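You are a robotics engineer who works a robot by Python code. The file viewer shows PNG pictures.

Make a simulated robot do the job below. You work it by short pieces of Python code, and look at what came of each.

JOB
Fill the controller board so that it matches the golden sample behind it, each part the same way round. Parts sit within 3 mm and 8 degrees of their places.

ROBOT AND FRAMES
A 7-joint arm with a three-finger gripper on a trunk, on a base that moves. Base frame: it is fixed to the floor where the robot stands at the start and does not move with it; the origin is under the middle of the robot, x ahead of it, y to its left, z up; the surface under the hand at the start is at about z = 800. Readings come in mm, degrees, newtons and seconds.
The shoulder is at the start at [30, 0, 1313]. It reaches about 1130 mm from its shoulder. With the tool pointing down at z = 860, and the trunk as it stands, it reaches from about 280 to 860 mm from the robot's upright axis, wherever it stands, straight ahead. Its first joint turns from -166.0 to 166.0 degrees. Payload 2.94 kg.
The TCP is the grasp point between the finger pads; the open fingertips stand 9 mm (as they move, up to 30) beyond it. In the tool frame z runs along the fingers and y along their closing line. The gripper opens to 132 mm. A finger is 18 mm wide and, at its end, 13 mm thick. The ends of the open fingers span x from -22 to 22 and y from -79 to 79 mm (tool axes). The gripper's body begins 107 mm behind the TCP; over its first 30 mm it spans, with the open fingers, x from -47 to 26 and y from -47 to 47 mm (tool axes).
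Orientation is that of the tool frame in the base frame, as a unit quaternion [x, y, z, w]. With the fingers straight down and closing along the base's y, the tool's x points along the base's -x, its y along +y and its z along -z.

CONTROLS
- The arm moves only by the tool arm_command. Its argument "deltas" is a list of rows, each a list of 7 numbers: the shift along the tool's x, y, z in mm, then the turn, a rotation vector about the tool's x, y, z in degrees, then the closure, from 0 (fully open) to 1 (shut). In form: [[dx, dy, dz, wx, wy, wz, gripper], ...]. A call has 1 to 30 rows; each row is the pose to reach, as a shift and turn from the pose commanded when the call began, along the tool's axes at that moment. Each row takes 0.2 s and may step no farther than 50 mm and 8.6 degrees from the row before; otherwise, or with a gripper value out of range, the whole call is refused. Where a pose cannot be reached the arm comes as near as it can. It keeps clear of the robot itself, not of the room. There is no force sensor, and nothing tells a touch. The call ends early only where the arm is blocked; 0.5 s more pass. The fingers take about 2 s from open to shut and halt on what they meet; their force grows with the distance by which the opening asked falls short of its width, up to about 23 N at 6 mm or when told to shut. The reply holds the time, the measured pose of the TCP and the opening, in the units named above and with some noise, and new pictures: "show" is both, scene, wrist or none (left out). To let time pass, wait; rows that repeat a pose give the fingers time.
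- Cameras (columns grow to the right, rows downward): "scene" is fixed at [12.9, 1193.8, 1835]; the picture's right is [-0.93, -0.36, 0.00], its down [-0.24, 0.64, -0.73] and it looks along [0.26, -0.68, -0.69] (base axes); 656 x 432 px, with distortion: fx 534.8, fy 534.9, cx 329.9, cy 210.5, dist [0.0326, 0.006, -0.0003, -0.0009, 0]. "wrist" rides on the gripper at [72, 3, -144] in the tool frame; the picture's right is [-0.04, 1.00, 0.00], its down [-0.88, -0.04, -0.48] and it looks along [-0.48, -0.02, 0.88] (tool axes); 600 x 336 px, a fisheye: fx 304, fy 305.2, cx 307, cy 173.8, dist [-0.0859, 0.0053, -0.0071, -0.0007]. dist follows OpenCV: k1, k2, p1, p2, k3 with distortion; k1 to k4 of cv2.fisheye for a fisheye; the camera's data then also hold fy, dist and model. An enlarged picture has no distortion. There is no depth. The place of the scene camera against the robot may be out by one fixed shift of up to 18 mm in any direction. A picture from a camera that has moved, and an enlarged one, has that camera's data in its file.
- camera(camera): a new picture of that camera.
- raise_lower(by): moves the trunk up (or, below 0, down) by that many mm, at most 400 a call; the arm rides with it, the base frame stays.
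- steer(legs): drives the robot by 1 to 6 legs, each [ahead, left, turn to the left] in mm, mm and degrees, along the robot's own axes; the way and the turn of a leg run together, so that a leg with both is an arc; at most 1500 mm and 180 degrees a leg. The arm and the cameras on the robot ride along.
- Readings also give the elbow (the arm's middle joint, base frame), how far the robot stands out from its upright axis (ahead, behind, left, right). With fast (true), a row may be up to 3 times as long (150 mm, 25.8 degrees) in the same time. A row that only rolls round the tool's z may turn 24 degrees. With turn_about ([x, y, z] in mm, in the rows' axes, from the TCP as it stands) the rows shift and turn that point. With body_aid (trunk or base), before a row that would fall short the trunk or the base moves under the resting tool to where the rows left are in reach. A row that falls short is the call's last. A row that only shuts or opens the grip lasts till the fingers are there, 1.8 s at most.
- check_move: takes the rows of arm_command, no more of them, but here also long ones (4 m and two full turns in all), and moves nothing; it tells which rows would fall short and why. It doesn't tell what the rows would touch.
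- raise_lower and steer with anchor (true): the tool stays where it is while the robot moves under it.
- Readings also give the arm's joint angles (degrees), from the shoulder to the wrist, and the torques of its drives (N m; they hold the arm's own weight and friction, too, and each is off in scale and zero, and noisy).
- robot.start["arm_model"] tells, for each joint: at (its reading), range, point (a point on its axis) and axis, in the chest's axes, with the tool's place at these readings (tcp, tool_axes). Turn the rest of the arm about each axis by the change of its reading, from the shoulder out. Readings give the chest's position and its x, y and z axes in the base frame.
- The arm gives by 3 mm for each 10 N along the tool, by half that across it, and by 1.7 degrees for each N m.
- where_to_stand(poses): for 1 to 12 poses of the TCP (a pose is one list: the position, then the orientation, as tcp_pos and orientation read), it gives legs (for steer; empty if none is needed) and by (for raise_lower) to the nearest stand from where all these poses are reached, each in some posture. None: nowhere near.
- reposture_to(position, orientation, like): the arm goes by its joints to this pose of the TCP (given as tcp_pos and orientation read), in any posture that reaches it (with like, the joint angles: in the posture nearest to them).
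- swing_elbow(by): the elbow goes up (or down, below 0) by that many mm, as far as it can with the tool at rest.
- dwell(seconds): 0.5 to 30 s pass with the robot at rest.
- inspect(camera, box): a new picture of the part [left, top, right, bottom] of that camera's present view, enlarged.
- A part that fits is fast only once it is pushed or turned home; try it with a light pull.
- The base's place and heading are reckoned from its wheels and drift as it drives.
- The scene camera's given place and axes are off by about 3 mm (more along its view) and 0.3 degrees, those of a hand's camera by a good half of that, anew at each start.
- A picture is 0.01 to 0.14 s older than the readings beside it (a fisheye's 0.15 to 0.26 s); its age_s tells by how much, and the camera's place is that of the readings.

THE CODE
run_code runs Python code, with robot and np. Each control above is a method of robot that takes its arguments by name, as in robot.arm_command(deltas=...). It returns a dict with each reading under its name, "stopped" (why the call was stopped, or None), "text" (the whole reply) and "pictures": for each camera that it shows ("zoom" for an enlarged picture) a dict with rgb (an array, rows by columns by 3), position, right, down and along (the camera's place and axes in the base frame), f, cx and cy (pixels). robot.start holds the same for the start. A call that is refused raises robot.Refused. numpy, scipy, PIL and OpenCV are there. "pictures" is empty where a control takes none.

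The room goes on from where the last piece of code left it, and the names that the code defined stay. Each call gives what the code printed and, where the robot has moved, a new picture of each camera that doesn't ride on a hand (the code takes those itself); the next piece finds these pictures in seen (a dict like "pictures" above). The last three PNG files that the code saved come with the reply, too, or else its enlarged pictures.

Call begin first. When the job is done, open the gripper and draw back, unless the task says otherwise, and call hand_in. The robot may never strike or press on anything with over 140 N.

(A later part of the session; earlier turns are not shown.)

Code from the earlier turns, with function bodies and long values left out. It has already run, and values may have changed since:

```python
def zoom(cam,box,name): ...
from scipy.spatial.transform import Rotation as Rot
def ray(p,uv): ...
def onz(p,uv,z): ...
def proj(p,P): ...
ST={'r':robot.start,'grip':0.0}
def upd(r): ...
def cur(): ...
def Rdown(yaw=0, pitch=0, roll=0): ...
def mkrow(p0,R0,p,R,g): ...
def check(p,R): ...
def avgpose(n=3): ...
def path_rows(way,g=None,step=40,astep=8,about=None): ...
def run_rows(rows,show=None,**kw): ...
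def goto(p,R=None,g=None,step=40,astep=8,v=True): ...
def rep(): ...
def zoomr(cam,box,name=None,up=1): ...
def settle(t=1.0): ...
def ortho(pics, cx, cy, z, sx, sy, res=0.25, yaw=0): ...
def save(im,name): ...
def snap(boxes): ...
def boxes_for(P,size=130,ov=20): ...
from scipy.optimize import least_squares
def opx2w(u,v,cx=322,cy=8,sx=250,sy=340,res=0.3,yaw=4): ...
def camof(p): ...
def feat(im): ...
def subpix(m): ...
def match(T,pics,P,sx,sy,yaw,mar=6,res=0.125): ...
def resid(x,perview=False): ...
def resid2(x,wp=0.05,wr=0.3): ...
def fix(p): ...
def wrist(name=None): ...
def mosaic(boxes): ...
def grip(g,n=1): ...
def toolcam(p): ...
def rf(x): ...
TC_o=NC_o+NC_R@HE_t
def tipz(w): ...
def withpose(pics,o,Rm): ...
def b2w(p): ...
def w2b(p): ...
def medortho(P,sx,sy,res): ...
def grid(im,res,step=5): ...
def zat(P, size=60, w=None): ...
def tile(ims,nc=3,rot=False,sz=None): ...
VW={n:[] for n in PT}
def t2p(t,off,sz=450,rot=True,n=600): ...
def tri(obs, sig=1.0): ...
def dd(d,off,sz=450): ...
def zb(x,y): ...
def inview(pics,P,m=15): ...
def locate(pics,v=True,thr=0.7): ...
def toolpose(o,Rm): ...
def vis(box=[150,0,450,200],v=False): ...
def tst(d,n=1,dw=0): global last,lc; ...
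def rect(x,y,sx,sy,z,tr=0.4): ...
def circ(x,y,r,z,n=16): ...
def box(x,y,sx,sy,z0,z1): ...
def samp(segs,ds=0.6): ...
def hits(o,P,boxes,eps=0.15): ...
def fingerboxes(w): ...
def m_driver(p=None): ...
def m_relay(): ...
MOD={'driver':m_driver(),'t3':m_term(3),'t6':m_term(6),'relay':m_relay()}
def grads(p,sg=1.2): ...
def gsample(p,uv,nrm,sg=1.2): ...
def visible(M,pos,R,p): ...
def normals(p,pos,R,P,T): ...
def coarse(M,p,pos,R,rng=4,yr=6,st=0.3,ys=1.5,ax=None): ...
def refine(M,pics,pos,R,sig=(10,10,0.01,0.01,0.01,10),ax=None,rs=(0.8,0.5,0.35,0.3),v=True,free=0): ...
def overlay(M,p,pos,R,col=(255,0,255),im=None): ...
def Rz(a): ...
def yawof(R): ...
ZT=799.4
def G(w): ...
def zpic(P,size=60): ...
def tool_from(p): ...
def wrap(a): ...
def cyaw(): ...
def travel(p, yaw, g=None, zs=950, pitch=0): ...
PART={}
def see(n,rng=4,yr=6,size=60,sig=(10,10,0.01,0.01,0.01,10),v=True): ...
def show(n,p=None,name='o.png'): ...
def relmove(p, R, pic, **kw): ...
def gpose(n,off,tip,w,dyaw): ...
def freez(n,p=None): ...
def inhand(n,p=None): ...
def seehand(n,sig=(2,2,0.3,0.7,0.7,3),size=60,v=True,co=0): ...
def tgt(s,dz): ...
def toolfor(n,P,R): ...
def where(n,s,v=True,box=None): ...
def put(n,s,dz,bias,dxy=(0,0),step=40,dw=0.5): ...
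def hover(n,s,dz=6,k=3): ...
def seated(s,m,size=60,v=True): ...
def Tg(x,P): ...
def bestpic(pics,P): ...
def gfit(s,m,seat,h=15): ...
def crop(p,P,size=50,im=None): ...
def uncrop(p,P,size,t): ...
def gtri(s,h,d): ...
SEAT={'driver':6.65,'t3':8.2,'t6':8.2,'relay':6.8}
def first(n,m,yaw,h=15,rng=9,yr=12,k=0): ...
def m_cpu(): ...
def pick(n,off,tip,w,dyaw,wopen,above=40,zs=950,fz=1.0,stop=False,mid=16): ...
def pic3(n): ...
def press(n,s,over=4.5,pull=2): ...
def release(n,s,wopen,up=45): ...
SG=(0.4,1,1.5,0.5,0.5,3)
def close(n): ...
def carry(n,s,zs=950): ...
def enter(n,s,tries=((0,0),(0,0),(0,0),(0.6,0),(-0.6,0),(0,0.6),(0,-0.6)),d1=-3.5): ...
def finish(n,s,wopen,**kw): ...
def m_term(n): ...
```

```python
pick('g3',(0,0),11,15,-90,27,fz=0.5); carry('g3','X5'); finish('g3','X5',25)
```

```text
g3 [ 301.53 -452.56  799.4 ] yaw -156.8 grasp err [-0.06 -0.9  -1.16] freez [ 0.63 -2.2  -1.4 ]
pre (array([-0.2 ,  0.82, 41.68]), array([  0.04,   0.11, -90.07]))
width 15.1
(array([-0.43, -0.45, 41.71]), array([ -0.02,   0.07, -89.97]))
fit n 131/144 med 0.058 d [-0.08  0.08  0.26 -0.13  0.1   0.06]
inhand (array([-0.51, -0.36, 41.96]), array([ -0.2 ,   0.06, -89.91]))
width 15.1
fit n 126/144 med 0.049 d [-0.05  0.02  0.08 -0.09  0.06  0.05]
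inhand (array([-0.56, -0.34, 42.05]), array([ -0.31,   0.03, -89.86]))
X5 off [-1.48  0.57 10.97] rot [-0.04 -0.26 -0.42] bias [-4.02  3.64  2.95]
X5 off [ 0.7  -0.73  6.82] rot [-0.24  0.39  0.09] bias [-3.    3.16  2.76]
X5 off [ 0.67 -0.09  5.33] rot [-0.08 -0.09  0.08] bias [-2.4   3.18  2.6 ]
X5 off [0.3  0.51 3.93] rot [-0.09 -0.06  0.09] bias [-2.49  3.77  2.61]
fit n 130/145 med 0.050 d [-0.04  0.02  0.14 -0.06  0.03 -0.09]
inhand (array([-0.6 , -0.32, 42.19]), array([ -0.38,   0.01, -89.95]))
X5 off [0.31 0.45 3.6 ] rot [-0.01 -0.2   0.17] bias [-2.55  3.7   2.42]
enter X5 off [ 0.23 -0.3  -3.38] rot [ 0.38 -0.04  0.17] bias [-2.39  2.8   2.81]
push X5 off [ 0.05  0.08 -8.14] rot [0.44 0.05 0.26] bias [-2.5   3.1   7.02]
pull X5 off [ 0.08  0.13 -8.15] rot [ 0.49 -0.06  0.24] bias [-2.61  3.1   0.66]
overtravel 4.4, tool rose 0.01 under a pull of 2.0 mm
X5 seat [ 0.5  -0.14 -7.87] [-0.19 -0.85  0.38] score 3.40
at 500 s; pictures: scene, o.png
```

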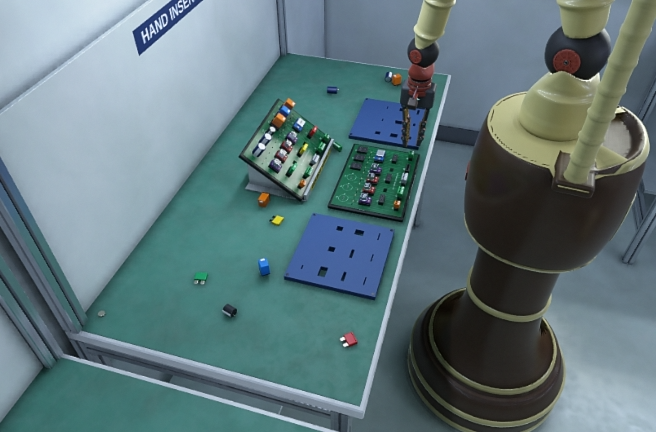

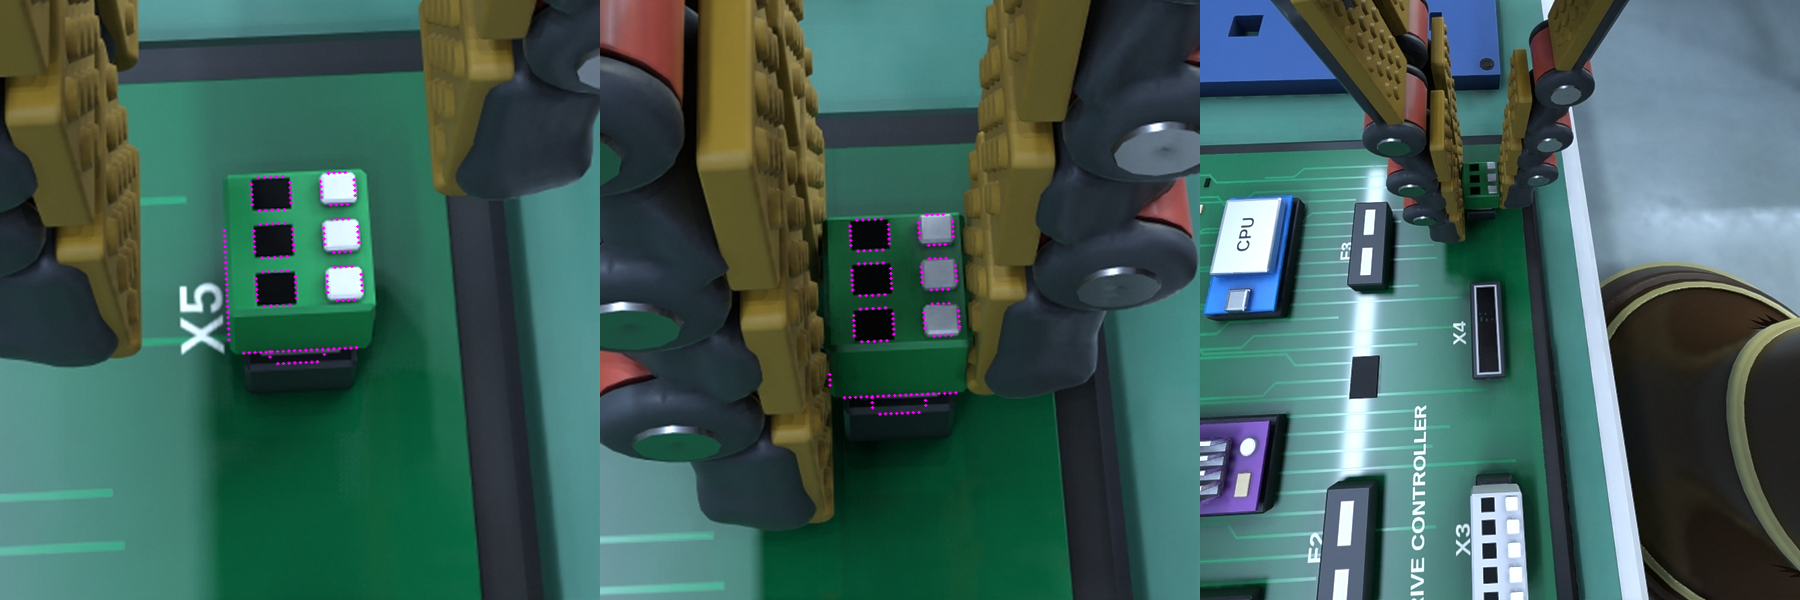

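```python
p=VW['g6b'][0]
A=onz(p,t2p((0,205),np.zeros(2),500),ZT); B=onz(p,t2p((347,165),np.zeros(2),500),ZT); print(A,B)
u=(B-A)/np.linalg.norm(B-A); nrm=np.array([-u[1],u[0],0]); nrm*=np.sign(nrm[0]); print(nrm)
for t in ((0,150),(340,113)):
    d=ray(p,t2p(t,np.zeros(2),500))[0]; s=((A-p['position'])@nrm)/(d@nrm); print('top',p['position']+s*d)
a=PART['g6b']; print('part to lip',(A-a['pos'])@nrm)
for dy in (90,-90):
  for off in (0,-4,4):
    P,R=gpose('g6b',(0,off),11,15,dy)
    for wo in (23,):
        c=[[x,s*(wo/2+t),30] for s,xs in ((-1,(-9,9)),(1,(-22,22))) for x in xs for t in (0,13)]
        print(dy,off,wo,'tip clearance',min((A-P-R.apply(k))@nrm for k in c))
```

```text
[500.46 -44.53 799.4 ] [ 506.13 -114.75  799.4 ]
[1.   0.08 0.  ]
top [500.88 -49.84 824.12]
top [ 506.12 -114.68  823.44]
part to lip 18.454488988674022
90 0 23 tip clearance -13.62218955619684
90 -4 23 tip clearance -10.34641703415075
90 4 23 tip clearance -16.89796207824293
-90 0 23 tip clearance -2.9759288594410065
-90 -4 23 tip clearance 0.29984366260508466
-90 4 23 tip clearance -6.251701381487099
at 500 s; pictures: none, as the robot has not moved
```

```python
travel([440,-110,960],150,g=G(23),zs=950)
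pick('g6b',(0,-8),11,15,-90,23,above=50,fz=0.5,stop=True,mid=20)
```

```text
g6b [486.27 -95.61 799.4 ] yaw -120.5 grasp err [-1.16  0.05  0.67] freez [-0.59 -0.67 -2.09]
pre (array([ 8.98, -0.19, 40.13]), array([ -0.17,   0.35, -90.25]))
at 514 s; pictures: scene, o.png
```

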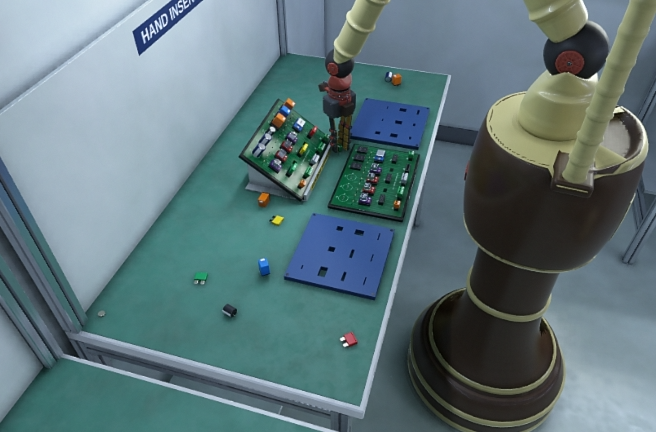

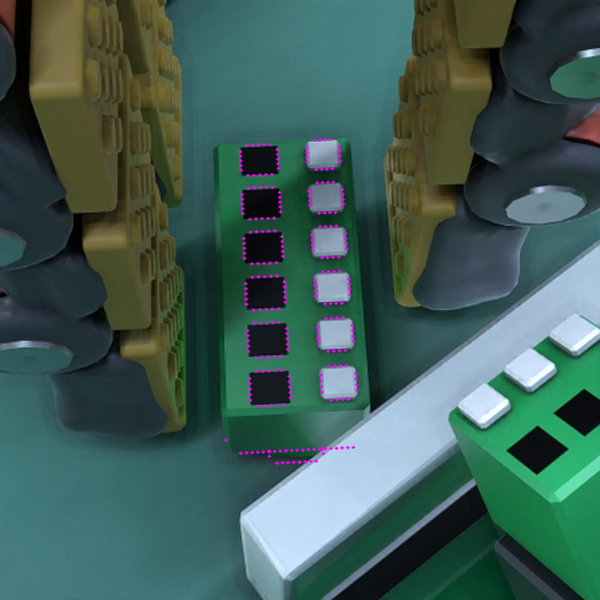

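```python
n='g6b';a=PART[n]
grip(G(8)); settle(0.5); print('width',ST['r']['gripper_width'])
seehand(n,sig=(1,2,0.3,0.3,0.3,3),co=1.5)
goto(ST['cmd'][0]+[-1,0,3],step=3,v=False); goto(ST['cmd'][0]+[-10,0,32],step=8,v=False); settle(0.5); seehand(n,sig=SG)
carry(n,'X4'); finish(n,'X4',25)
```

```text
width 15.1
fit n 245/250 med 0.073 d [ 0.02  0.06  0.08 -0.02  0.02  0.04]
inhand (array([ 8.7 , -0.44, 40.22]), array([ -0.21,   0.36, -90.21]))
fit n 233/250 med 0.063 d [-0.15  0.01  0.48 -0.05  0.12 -0.1 ]
inhand (array([ 8.56, -0.43, 40.69]), array([ -0.34,   0.41, -90.31]))
fit n 233/250 med 0.055 d [-0.07  0.02  0.24 -0.    0.04  0.14]
inhand (array([ 8.48, -0.41, 40.94]), array([ -0.37,   0.44, -90.17]))
X4 off [-0.01  0.26  9.78] rot [ 0.27  0.19 -0.42] bias [-2.79  5.92  2.42]
X4 off [ 0.2  -0.91  7.49] rot [ 0.02 -0.48  0.06] bias [-2.86  4.98  2.91]
X4 off [ 1.04 -0.83  6.01] rot [-0.22  0.19  0.09] bias [-1.63  4.4   3.45]
X4 off [ 0.04 -1.2   3.92] rot [-0.19  0.16  0.08] bias [-2.    3.64  3.13]
fit n 241/250 med 0.052 d [-0.04 -0.    0.11 -0.    0.01  0.03]
inhand (array([ 8.44, -0.42, 41.05]), array([ -0.38,   0.45, -90.14]))
X4 off [ 0.01 -1.26  3.72] rot [-0.13  0.05  0.06] bias [-2.1   3.58  3.03]
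enter X4 off [ 0.13 -0.27 -3.59] rot [ 0.48 -0.15  0.1 ] bias [-2.09  3.7   3.01]
push X4 off [ 0.26 -0.11 -8.26] rot [ 0.26 -0.24  0.04] bias [-2.04  4.01  7.38]
pull X4 off [ 0.12 -0.06 -7.97] rot [ 0.18 -0.21  0.03] bias [-2.18  4.11  1.46]
overtravel 4.2, tool rose 0.34 under a pull of 2.0 mm
X4 seat [ 0.29  0.62 -6.91] [ 1.15 -0.18 -0.04] score 3.62
at 541 s; pictures: scene, o.png
```

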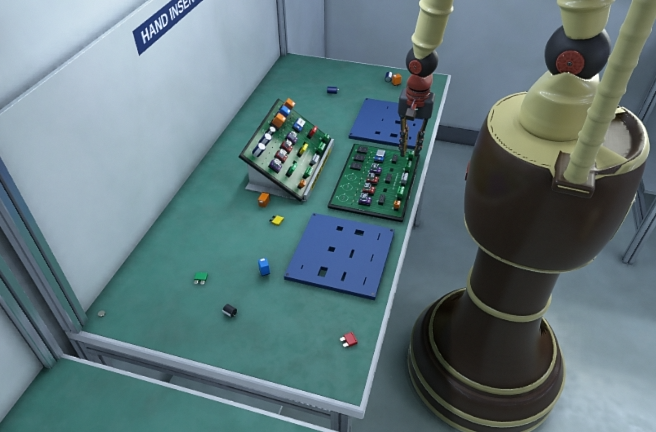

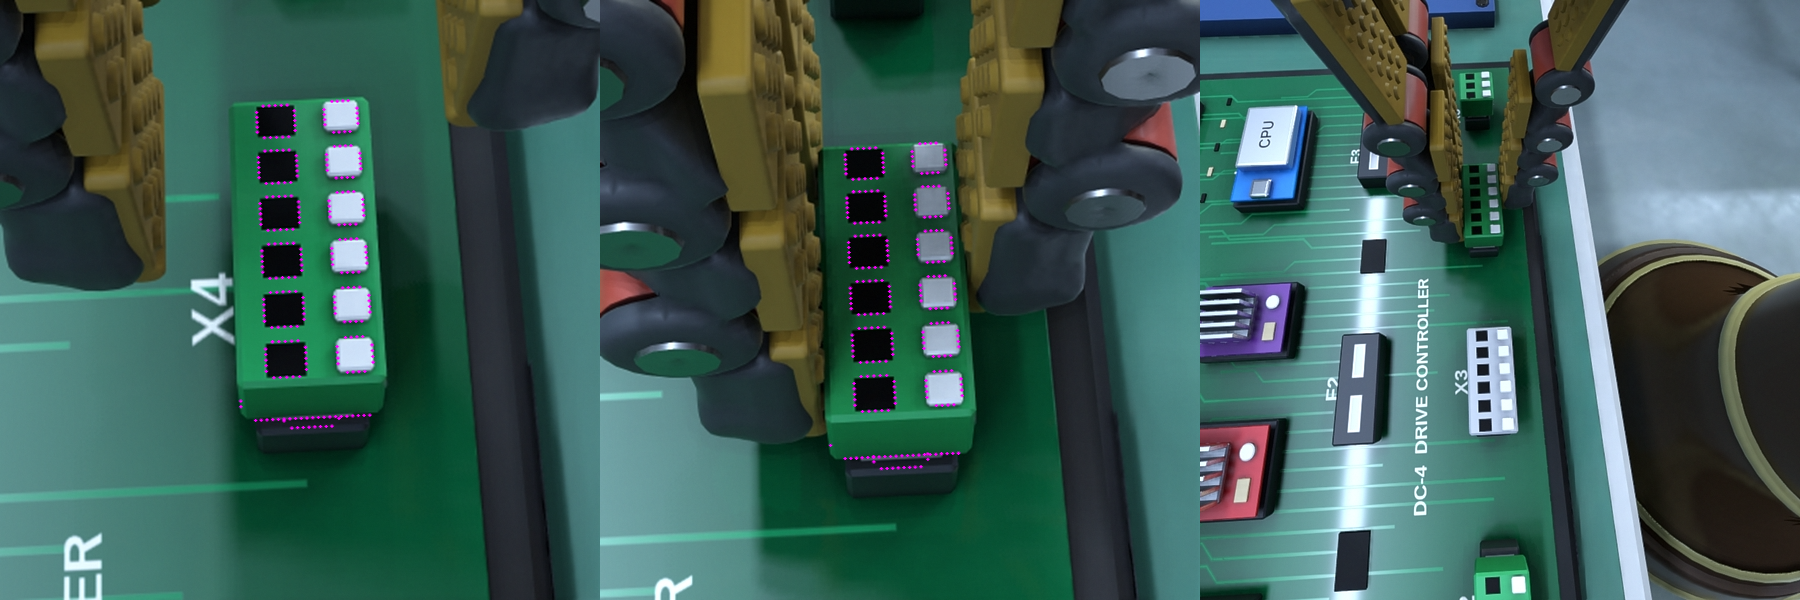

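```python
pick('orel2',(0,0),24,27,90,39,above=40,zs=970,fz=0,stop=True,mid=20)
a=PART['orel2']; save(tile([a['pic']['rgb'],a['pre']],2,True),'o.png')
```

```text
orel2 [ 417.65 -542.85  799.4 ] yaw -136.6 grasp err [ 0.11  0.36 -0.49] freez [-1.12 -1.18 -0.68]
pre (array([-0.1 , -0.38, 54.43]), array([ 0.02, -0.02, 89.9 ]))
at 549 s; pictures: scene, o.png
```

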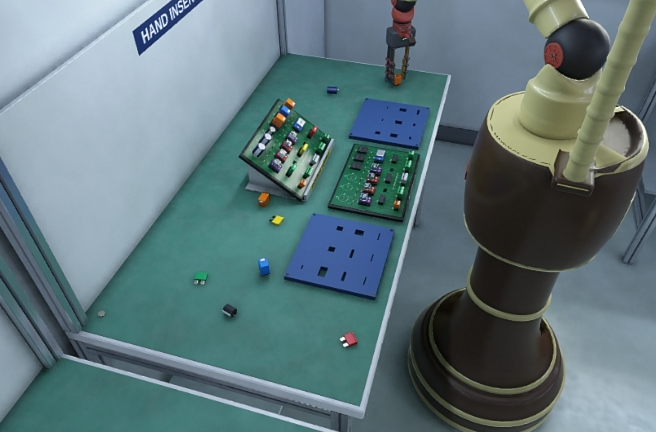

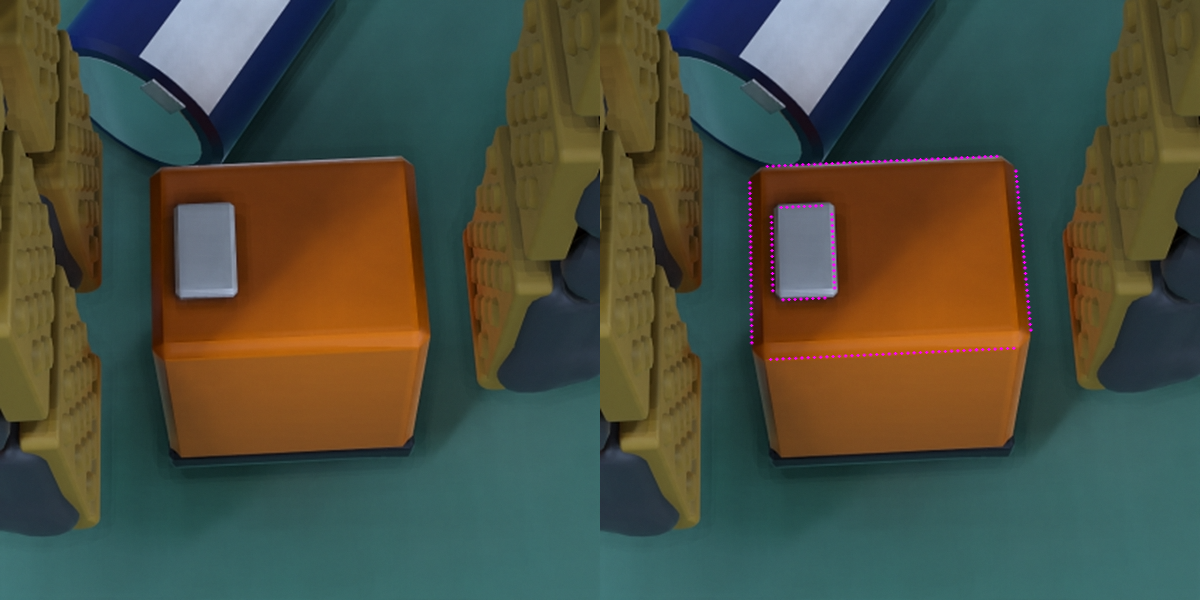

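```python
def pfit(fn,th0,sth,views,rs=(0.7,0.5,0.35,0.3),psig=(1,1,0.7,0.1,0.1,2)):
    # views: (pic,pos,R); fits shape parameters and one pose per view
    th0=np.array(th0,float); k=len(th0); x=np.zeros(k+6*len(views)); sig=np.r_[sth,np.tile(psig,len(views))]
    def ps(x,i): d=x[k+6*i:k+6*i+6]; return views[i][1]+d[:3],Rot.from_rotvec(d[3:],degrees=True)*views[i][2]
    def pts(x,i,ns=None):
        M=fn(th0+x[:k]); q,Rq=ps(x,i); oc=Rq.inv().apply(views[i][0]['position']-q)
        S=np.array([[a,b] for a,b in list(M['segs'])+(M['dyn'](oc) if 'dyn' in M else [])],float); L=np.linalg.norm(S[:,1]-S[:,0],axis=1)
        if ns is None: ns=np.maximum(1,np.round(L/0.6).astype(int))
        j=np.repeat(np.arange(len(S)),ns); t=np.concatenate([(np.arange(n)+0.5)/n for n in ns])
        return S[j,0]+(S[j,1]-S[j,0])*t[:,None],((S[:,1]-S[:,0])/L[:,None])[j],ns,M,oc
    for r in rs:
        data=[]
        for i,(p,_,_) in enumerate(views):
            q,Rq=ps(x,i); P,T,ns,M,oc=pts(x,i); m=~hits(oc,P,M['boxes'])
            if 'vis' in M: m&=M['vis'](oc,P)
            if 'gw' in p:
                tp,tR=toolpose(*camof(p)); m&=~hits(TC_o,tR.inv().apply(q+Rq.apply(P)-tp),fingerboxes(p['gw']),0)
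            uv,nr=normals(p,q,Rq,P,T); sc=p['f']/np.linalg.norm(q-p['position'])
            s=np.linspace(-r*sc,r*sc,25); Gd=gsample(p,uv[:,None]+nr[:,None]*s[None,:,None],nr[:,None])
            j=(Gd*np.exp(-0.5*(s/(r*sc))**2)).argmax(1); ok=m&(j>0)&(j<24); j=np.clip(j,1,23); ii=np.arange(len(j))
            a,b,c=Gd[ii,j-1],Gd[ii,j],Gd[ii,j+1]; off=s[j]+np.clip(0.5*(a-c)/np.minimum(a-2*b+c,-1e-6),-1,1)*(s[1]-s[0]); ok&=b>1.5
            data.append((ns,ok,(uv+nr*off[:,None])[ok],nr[ok],np.sqrt(np.minimum(b[ok],12)/12)/sc))
        def f(x):
            out=[]
            for i,(ns,ok,U,nr,w) in enumerate(data):
                q,Rq=ps(x,i); out.append(((proj(views[i][0],q+Rq.apply(pts(x,i,ns)[0][ok]))-U)*nr).sum(1)*w/0.15)
            return np.concatenate(out)
        def fr(x): e=f(x); return np.r_[np.sign(e)*np.sqrt(np.log1p(e**2))*0.5,x/sig]
        x=least_squares(fr,x,x_scale=np.minimum(sig,1),max_nfev=15).x
    print('theta',th0+x[:k],'med',np.median(abs(f(x)))*0.15)
    return th0+x[:k],[ps(x,i) for i in range(len(views))]
def m_relay(t):
    L,W,H,c,mx,ml,mw,mh,zb1,zb0=t
    s=rect(mx,0,ml,mw,H+mh,0.7)+rect(0,0,L-2*c,W-2*c,H,0.5)+rect(0,0,L,W,H-c,1.6)+rect(0,0,L,W,zb1,2)+rect(0,0,L,W,zb0,2)
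    return dict(segs=s,boxes=[box(0,0,L,W,zb0,H-c),box(0,0,L-2*c,W-2*c,H-c-1,H)])
a=PART['orel2']; th=[27,21,40,1.2,-8,6,10,0.6,9.5,7.3]
vs=[(a['pic'],a['pos'],a['R'])]
for k in (0,1,2):
    p=VW['orel2'][k]; q,Rq,_=coarse(m_relay(th),p,a['pos'],a['R'],3,1.5); vs.append((p,q,Rq))
THR,pp=pfit(m_relay,th,[0.3,0.3,0.01,0.4,0.5,0.5,0.5,0.5,1.5,1.5],vs)
MOD['relay']=m_relay(THR)
for q,Rq in pp: print(q,yawof(Rq))
save(tile([overlay(MOD['relay'],v[0],*q) for v,q in zip(vs,pp)],2,True),'o.png')
```

```text
theta [27.04 21.14 40.    1.15 -8.01  6.04 10.1   0.86  9.73  6.81] med 0.04960360163279335
[ 417.94 -543.09  799.27] -136.48479916184712
[ 416.96 -543.81  798.96] -136.44085894528757
[ 417.57 -543.67  799.47] -136.61658445195147
[ 418.22 -544.24  800.07] -136.49384579725358
at 549 s; pictures: o.png
```

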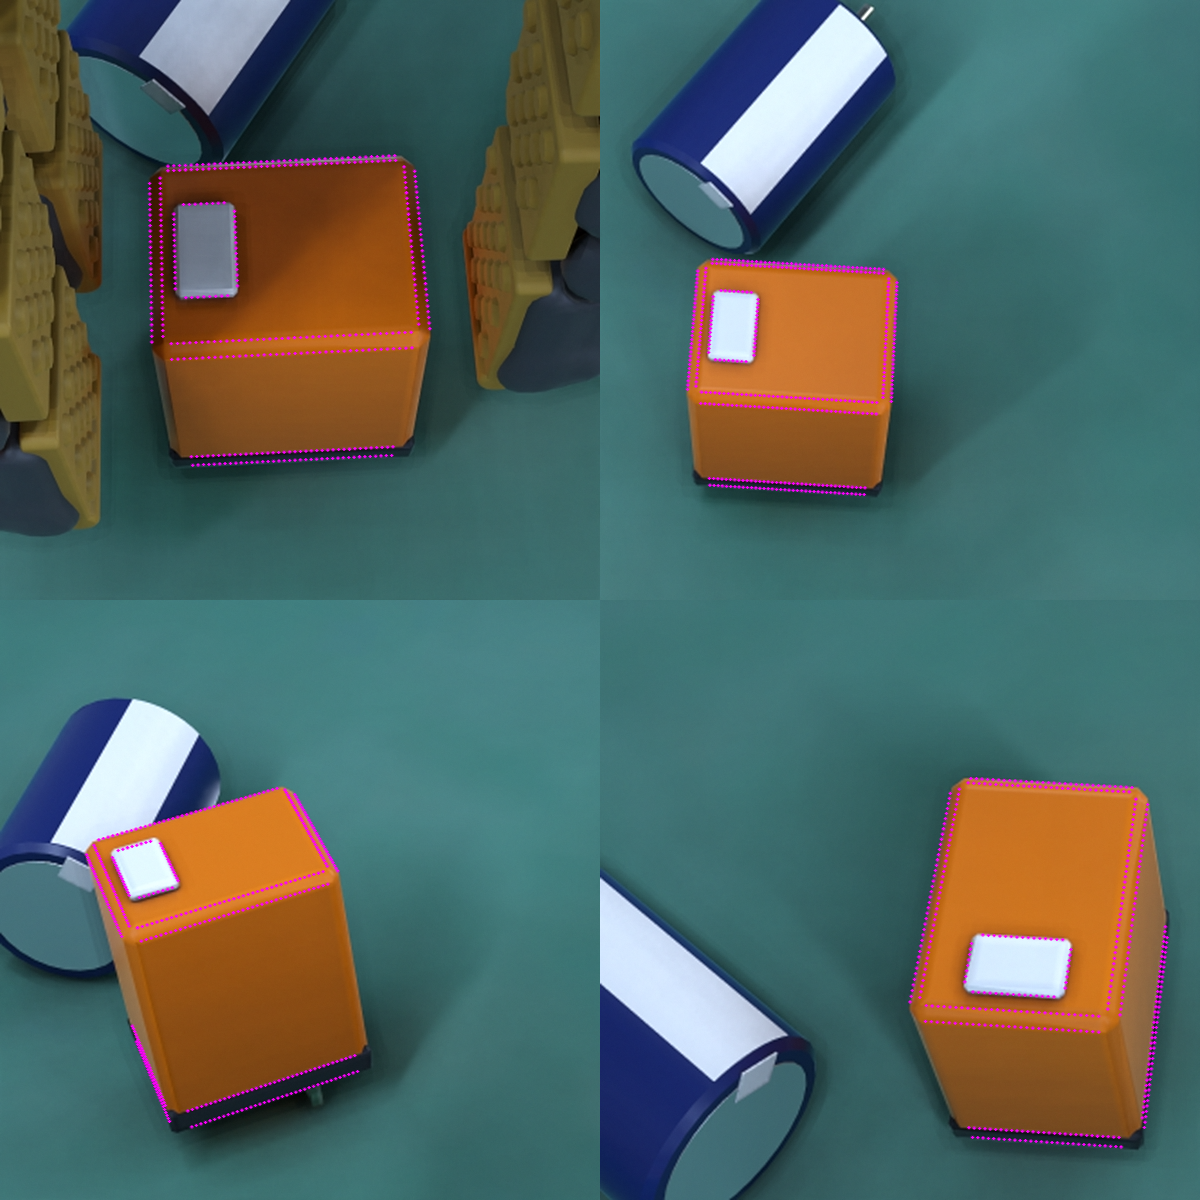

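```python
n='orel2'; a=PART[n]; a['pos'],a['R']=pp[0]; print(inhand(n)); a['pre']=overlay(MOD['relay'],a['pic'],a['pos'],a['R'])
close(n); carry(n,'K1',zs=980); finish(n,'K1',37)
```

```text
(array([-0.48, -0.34, 54.55]), array([ 0.06,  0.02, 89.77]))
width 26.7
(array([-0.01, -0.24, 54.64]), array([ 0.13,  0.08, 90.05]))
fit n 346/350 med 0.043 d [ 0.02 -0.01  0.28  0.04  0.24 -0.03]
inhand (array([ 0.01, -0.26, 54.92]), array([ 0.35,  0.23, 90.02]))
width 26.7
fit n 336/350 med 0.054 d [ 0.05  0.02 -0.05 -0.01  0.    0.16]
inhand (array([ 0.07, -0.24, 54.87]), array([ 0.35,  0.25, 90.18]))
K1 off [ 0.57 -0.32  9.83] rot [-0.2  -0.29  0.15] bias [-1.33  0.65  1.94]
K1 off [-1.31  1.39  7.85] rot [ 0.23 -0.09  0.15] bias [-2.8   1.71  2.78]
K1 off [-0.47 -0.98  5.26] rot [-0.39  0.3   0.14] bias [-2.95  1.1   2.54]
K1 off [-0.03  0.12  3.87] rot [ 0.17  0.05 -0.36] bias [-2.85  1.37  2.53]
fit n 330/350 med 0.073 d [ 0.07  0.   -0.01 -0.01  0.1  -0.01]
inhand (array([ 0.14, -0.23, 54.86]), array([ 0.42,  0.34, 90.17]))
K1 off [-0.04  0.04  3.88] rot [ 0.07  0.05 -0.35] bias [-2.86  1.36  2.53]
enter K1 off [-0.22  0.09 -3.85] rot [ 0.27 -0.13  0.13] bias [-3.2   1.23  2.21]
push K1 off [-0.26  0.35 -6.59] rot [-0.16  0.1   0.04] bias [-3.12  1.77  7.36]
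pull K1 off [-0.29  0.35 -6.6 ] rot [-0.25  0.09  0.04] bias [-3.08  1.86  0.61]
overtravel 4.7, tool rose -0.01 under a pull of 2.0 mm
K1 seat [-0.24  0.53 -6.8 ] [0.09 0.01 0.04] score 2.88
at 573 s; pictures: scene, o.png
```

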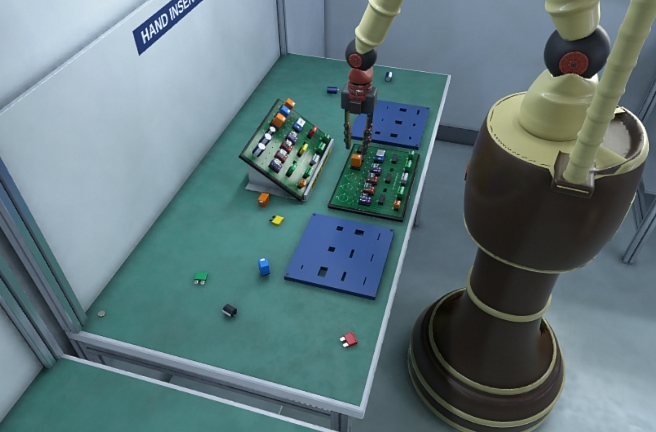

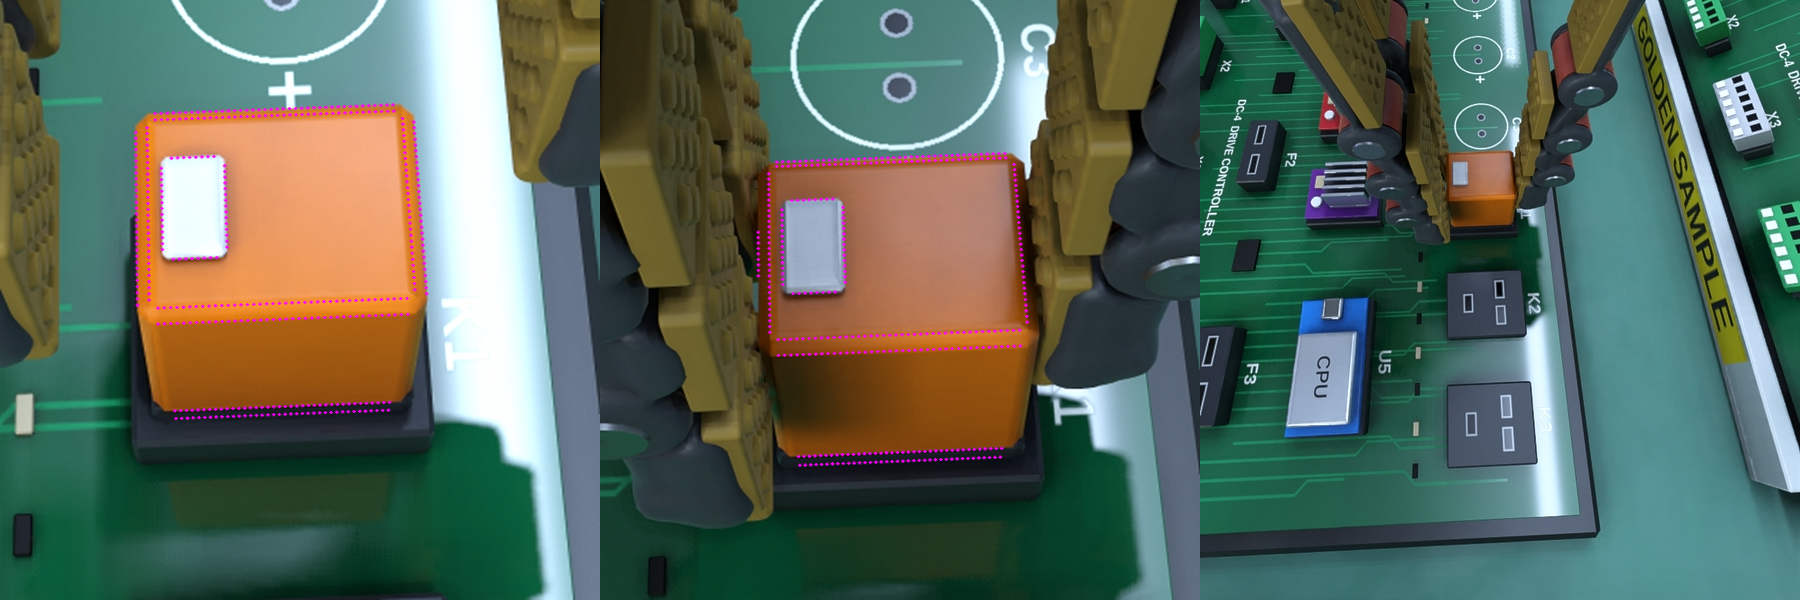

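```python
n='brel'; pick(n,(0,0),24,27,-90,39,above=40,zs=980,fz=0.7,mid=20); carry(n,'K2',zs=980); finish(n,'K2',37)
```

```text
brel [483.81 443.08 799.4 ] yaw 131.4 grasp err [-0.34  0.44  0.35] freez [-0.36 -1.67 -0.78]
pre (array([ 0.09, -0.46, 54.13]), array([  0.03,  -0.03, -90.05]))
width 26.9
(array([ 0.67, -0.18, 54.23]), array([  0.06,  -0.07, -90.09]))
fit n 339/352 med 0.051 d [-0.04  0.    0.46 -0.    0.25  0.03]
inhand (array([ 0.63, -0.18, 54.68]), array([ -0.14,   0.13, -90.07]))
width 26.9
fit n 191/352 med 0.060 d [-0.81 -0.05  1.31 -0.04  0.13  0.18]
inhand (array([-0.18, -0.23, 55.99]), array([ -0.27,   0.2 , -89.89]))
K2 off [ 2.04 -0.41  7.46] rot [ 0.13  0.12 -0.07] bias [-1.2   2.3   2.02]
K2 off [-1.48  0.74  7.75] rot [ 0.12  0.12 -0.07] bias [-2.61  2.82  2.77]
K2 off [ 0.4  -1.21  5.18] rot [-0.24 -0.45 -0.06] bias [-2.58  1.85  2.45]
K2 off [-0.44 -0.79  3.77] rot [ 0.08  0.22 -0.08] bias [-2.76  1.46  2.38]
fit n 197/353 med 0.033 d [-0.29  0.    0.9  -0.05  0.04 -0.  ]
inhand (array([-0.47, -0.22, 56.9 ]), array([ -0.35,   0.2 , -89.89]))
K2 off [-0.44 -1.08  2.86] rot [ 0.13  0.17 -0.08] bias [-2.75  1.46  2.37]
enter K2 off [ 0.12 -0.76 -3.59] rot [-0.1   0.03 -0.06] bias [-2.42  1.47  2.9 ]
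push K2 off [ 0.25 -1.07 -6.71] rot [ 0.77 -0.05 -0.08] bias [-2.33  0.63  6.81]
pull K2 off [ 0.33 -1.08 -6.71] rot [ 0.61 -0.23 -0.13] bias [-2.46  0.67  0.53]
overtravel 4.6, tool rose -0.01 under a pull of 2.0 mm
K2 seat [ 0.04 -0.08 -6.24] [-0.01 -0.04 -0.03] score 2.73
at 606 s; pictures: scene, o.png
```

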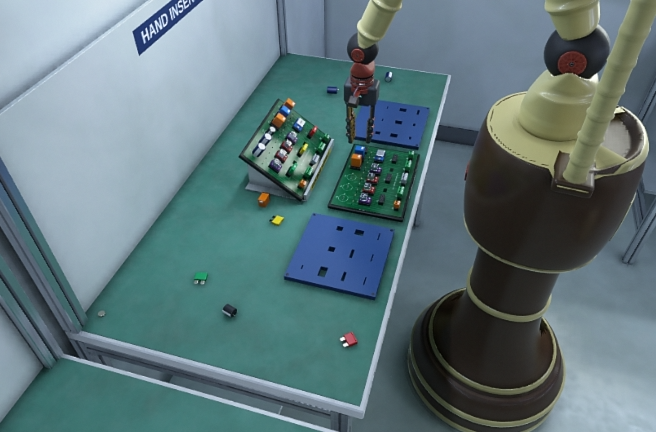

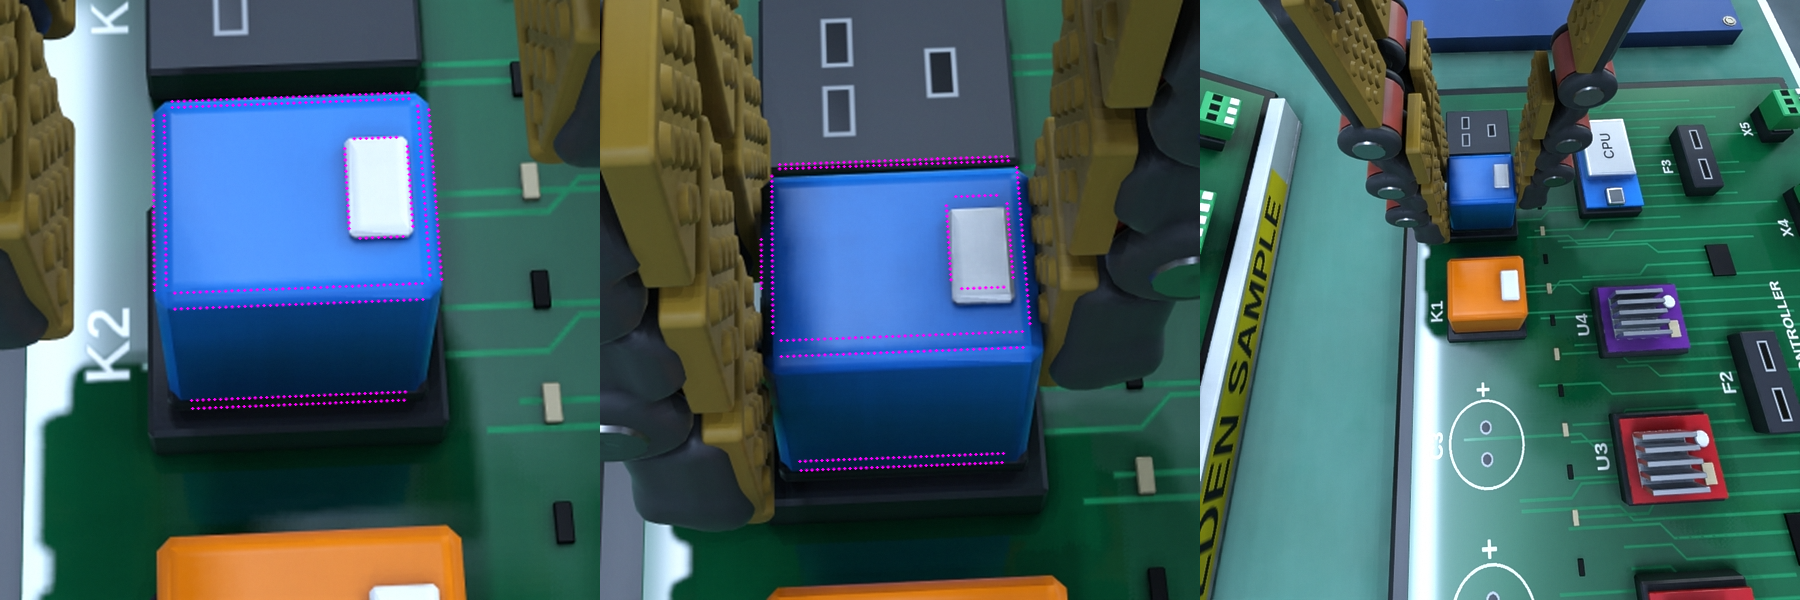

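```python
def lying(tipuv,topuv,p,z):
    a=onz(p,tipuv,z); b=onz(p,topuv,z); u=(b-a); L=np.linalg.norm(u); u/=L; return a,u,L
LY={}
for n,off,tip,top in (('redf',(1350,0),(1612,113),(1651,268)),('gf',(900,450),(1099,669),(1250,695)),('yf',(0,900),(206,1019),(276,1146)),('blk',(450,450),(654,722),(775,605))):
    LY[n]=lying(t2p(tip,np.array(off)),t2p(top,np.array(off)),VW[n][0],ZT+(10 if n=='blk' else 4.5)); print(n,LY[n],np.degrees(np.arctan2(LY[n][1][1],LY[n][1][0])))
ims=[]
for n in ('redf','blk','gf','yf'):
    a0,u,L=LY[n]; c=a0+u*L/2; yaw=wrap(np.degrees(np.arctan2(-u[1],-u[0])))
    rel=wrap(yaw-np.degrees(np.arctan2(c[1],c[0]+129))); print(n,yaw,rel)
```

```text
redf (array([234.96, 567.67, 803.9 ]), array([-0.73, -0.69,  0.  ]), np.float64(31.68843804853287)) -136.5264219894708
gf (array([617.06, 534.49, 803.9 ]), array([ 0.28, -0.96,  0.  ]), np.float64(32.58397085086485)) -73.94152145437634
yf (array([549.77, 263.98, 803.9 ]), array([-0.99,  0.11,  0.  ]), np.float64(31.041828527236238)) 173.66594924170855
blk (array([487.07, 586.45, 809.4 ]), array([ 0.97, -0.23,  0.  ]), np.float64(32.28158004485482)) -13.34333693048237
redf 43.473578010529195 -14.190710475877381
blk 166.65666306951766 123.96910099095345
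gf 106.05847854562364 71.40444442812873
yf -6.334050758291454 -28.16188246268024
at 606 s; pictures: none, as the robot has not moved
```

```python
ims=[]
for n in ('yf','gf','blk','redf'):
    a0,u,L=LY[n]; c=a0+u*L/2; yaw=wrap(np.degrees(np.arctan2(-u[1],-u[0])))
    P=c+u*35+[0,0,85]
    print(check(P,Rdown(yaw,-15)))
    travel(P,yaw,g=G(70),zs=980,pitch=-15); VW[n].append(zpic(c,55)); ims.append(VW[n][-1])
    P=c+[0,0,85]; y2=yaw+(60 if n in('yf','redf') else -70)
    travel(P,y2,zs=880,pitch=0); VW[n].append(zpic(c,55)); ims.append(VW[n][-1])
save(tile(ims,4,True,450),'o.png')
```

```text
every row is in reach
every row is in reach
STOP None t: 620.0
tcp_pos: [625.5, 511.7, 889.0]
orientation: [-0.503, 0.863, 0.021, 0.034]
gripper_width: 70.2
joint angles: [-34.8, 97.1, -12.8, 21.6, 2.3, 69.5, -26.7]
joint torques: [-0.23, -46.96, -25.79, -10.63, 0.3, -0.42, 0.13]
elbow: [272.0, 253.7, 1236.6]
out of reach, approached as far as the arm can: row 7 (row 7: the arm is stretched; short by 4.0 mm and 4.0 degrees)
joints allow a turn about the tool's z of: [190.0, -140.0]
trunk travel left (down, up): [-347.0, 193.0]
robot x, y, heading: [-128.4, -2.7, -0.3]
stands out: [802.0, 285.0, 558.0, 270.0]
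chest position: [-118.9, 6.0, 1284.1]
chest axes: [[1.0, -0.0032, -0.0064], [0.0031, 1.0, -0.0051], [0.0065, 0.0051, 1.0]]
Traceback (most recent call last):
  File "code55", line 8, in <module>
    travel(P,y2,zs=880,pitch=0); VW[n].append(zpic(c,55)); ims.append(VW[n][-1])
    ~~~~~~^^^^^^^^^^^^^^^^^^^^^
  File "code25", line 23, in travel
    r=run_rows(path_rows(way,g,45,8.4)); settle(0.8); return r
  File "code6", line 32, in run_rows
    raise RuntimeError('stopped')
RuntimeError: stopped
at 620 s; pictures: scene, 1327_zoom.png, 1331_zoom.png, 1336_zoom.png
```

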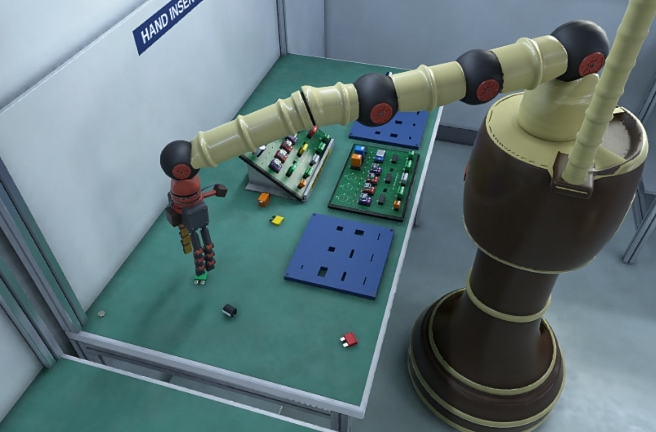

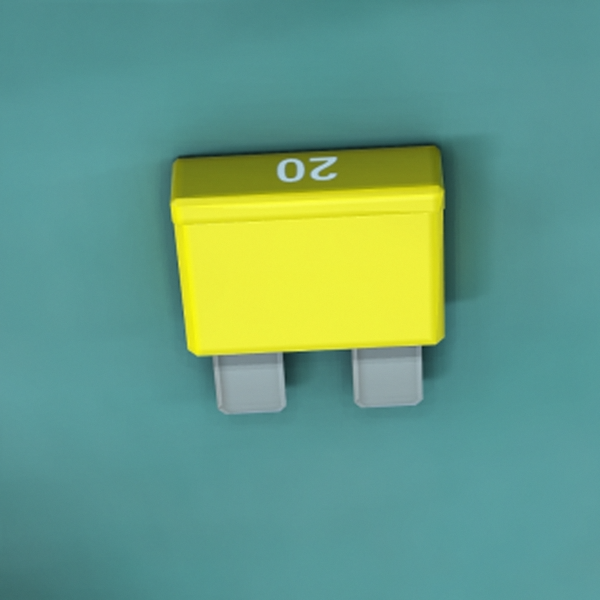

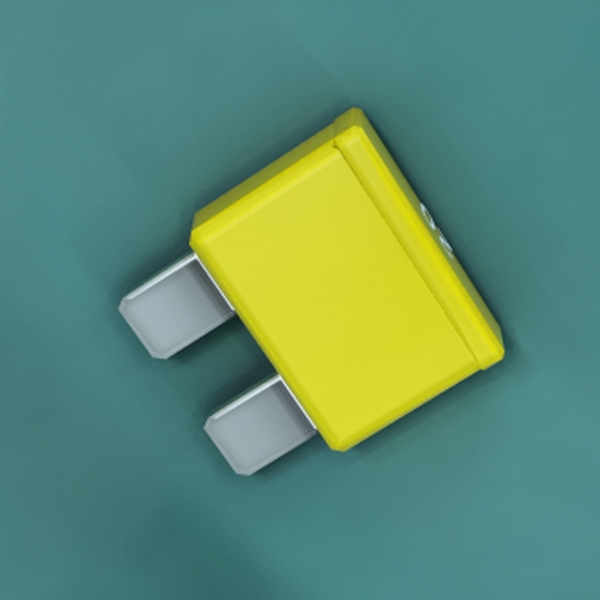

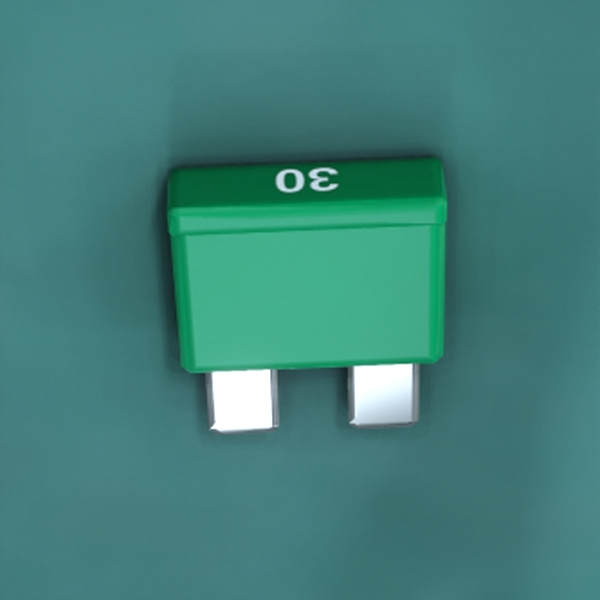

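```python
ims=[]
goto(ST['cmd'][0]+[-80,-20,40],Rdown(cyaw()),v=False)
for n in ('blk','redf'):
    a0,u,L=LY[n]; c=a0+u*L/2; yaw=wrap(np.degrees(np.arctan2(-u[1],-u[0])))
    P=c+u*25+[0,0,85]; pit=-15 if n=='redf' else -5
    if n=='blk': P=c+[-10,0,90]
    t=check(P,Rdown(yaw,pit)); print(t)
    if 'every' in t:
        travel(P,yaw,g=G(70),zs=930,pitch=pit); VW[n].append(zpic(c,55)); ims.append(VW[n][-1])
    P=c+[-10,-10,85]; y2=yaw+(60 if n in('yf','redf') else -110)
    travel(P,y2,zs=880,pitch=-10); VW[n].append(zpic(c,55)); ims.append(VW[n][-1])
    if n=='blk':
        travel(c+[-40,0,85],yaw-180,zs=880,pitch=-20); VW[n].append(zpic(c,55)); ims.append(VW[n][-1])
save(tile(ims,3,True,600),'o.png')
```

```text
every row is in reach
every row is in reach
at 642 s; pictures: scene, o.png
```

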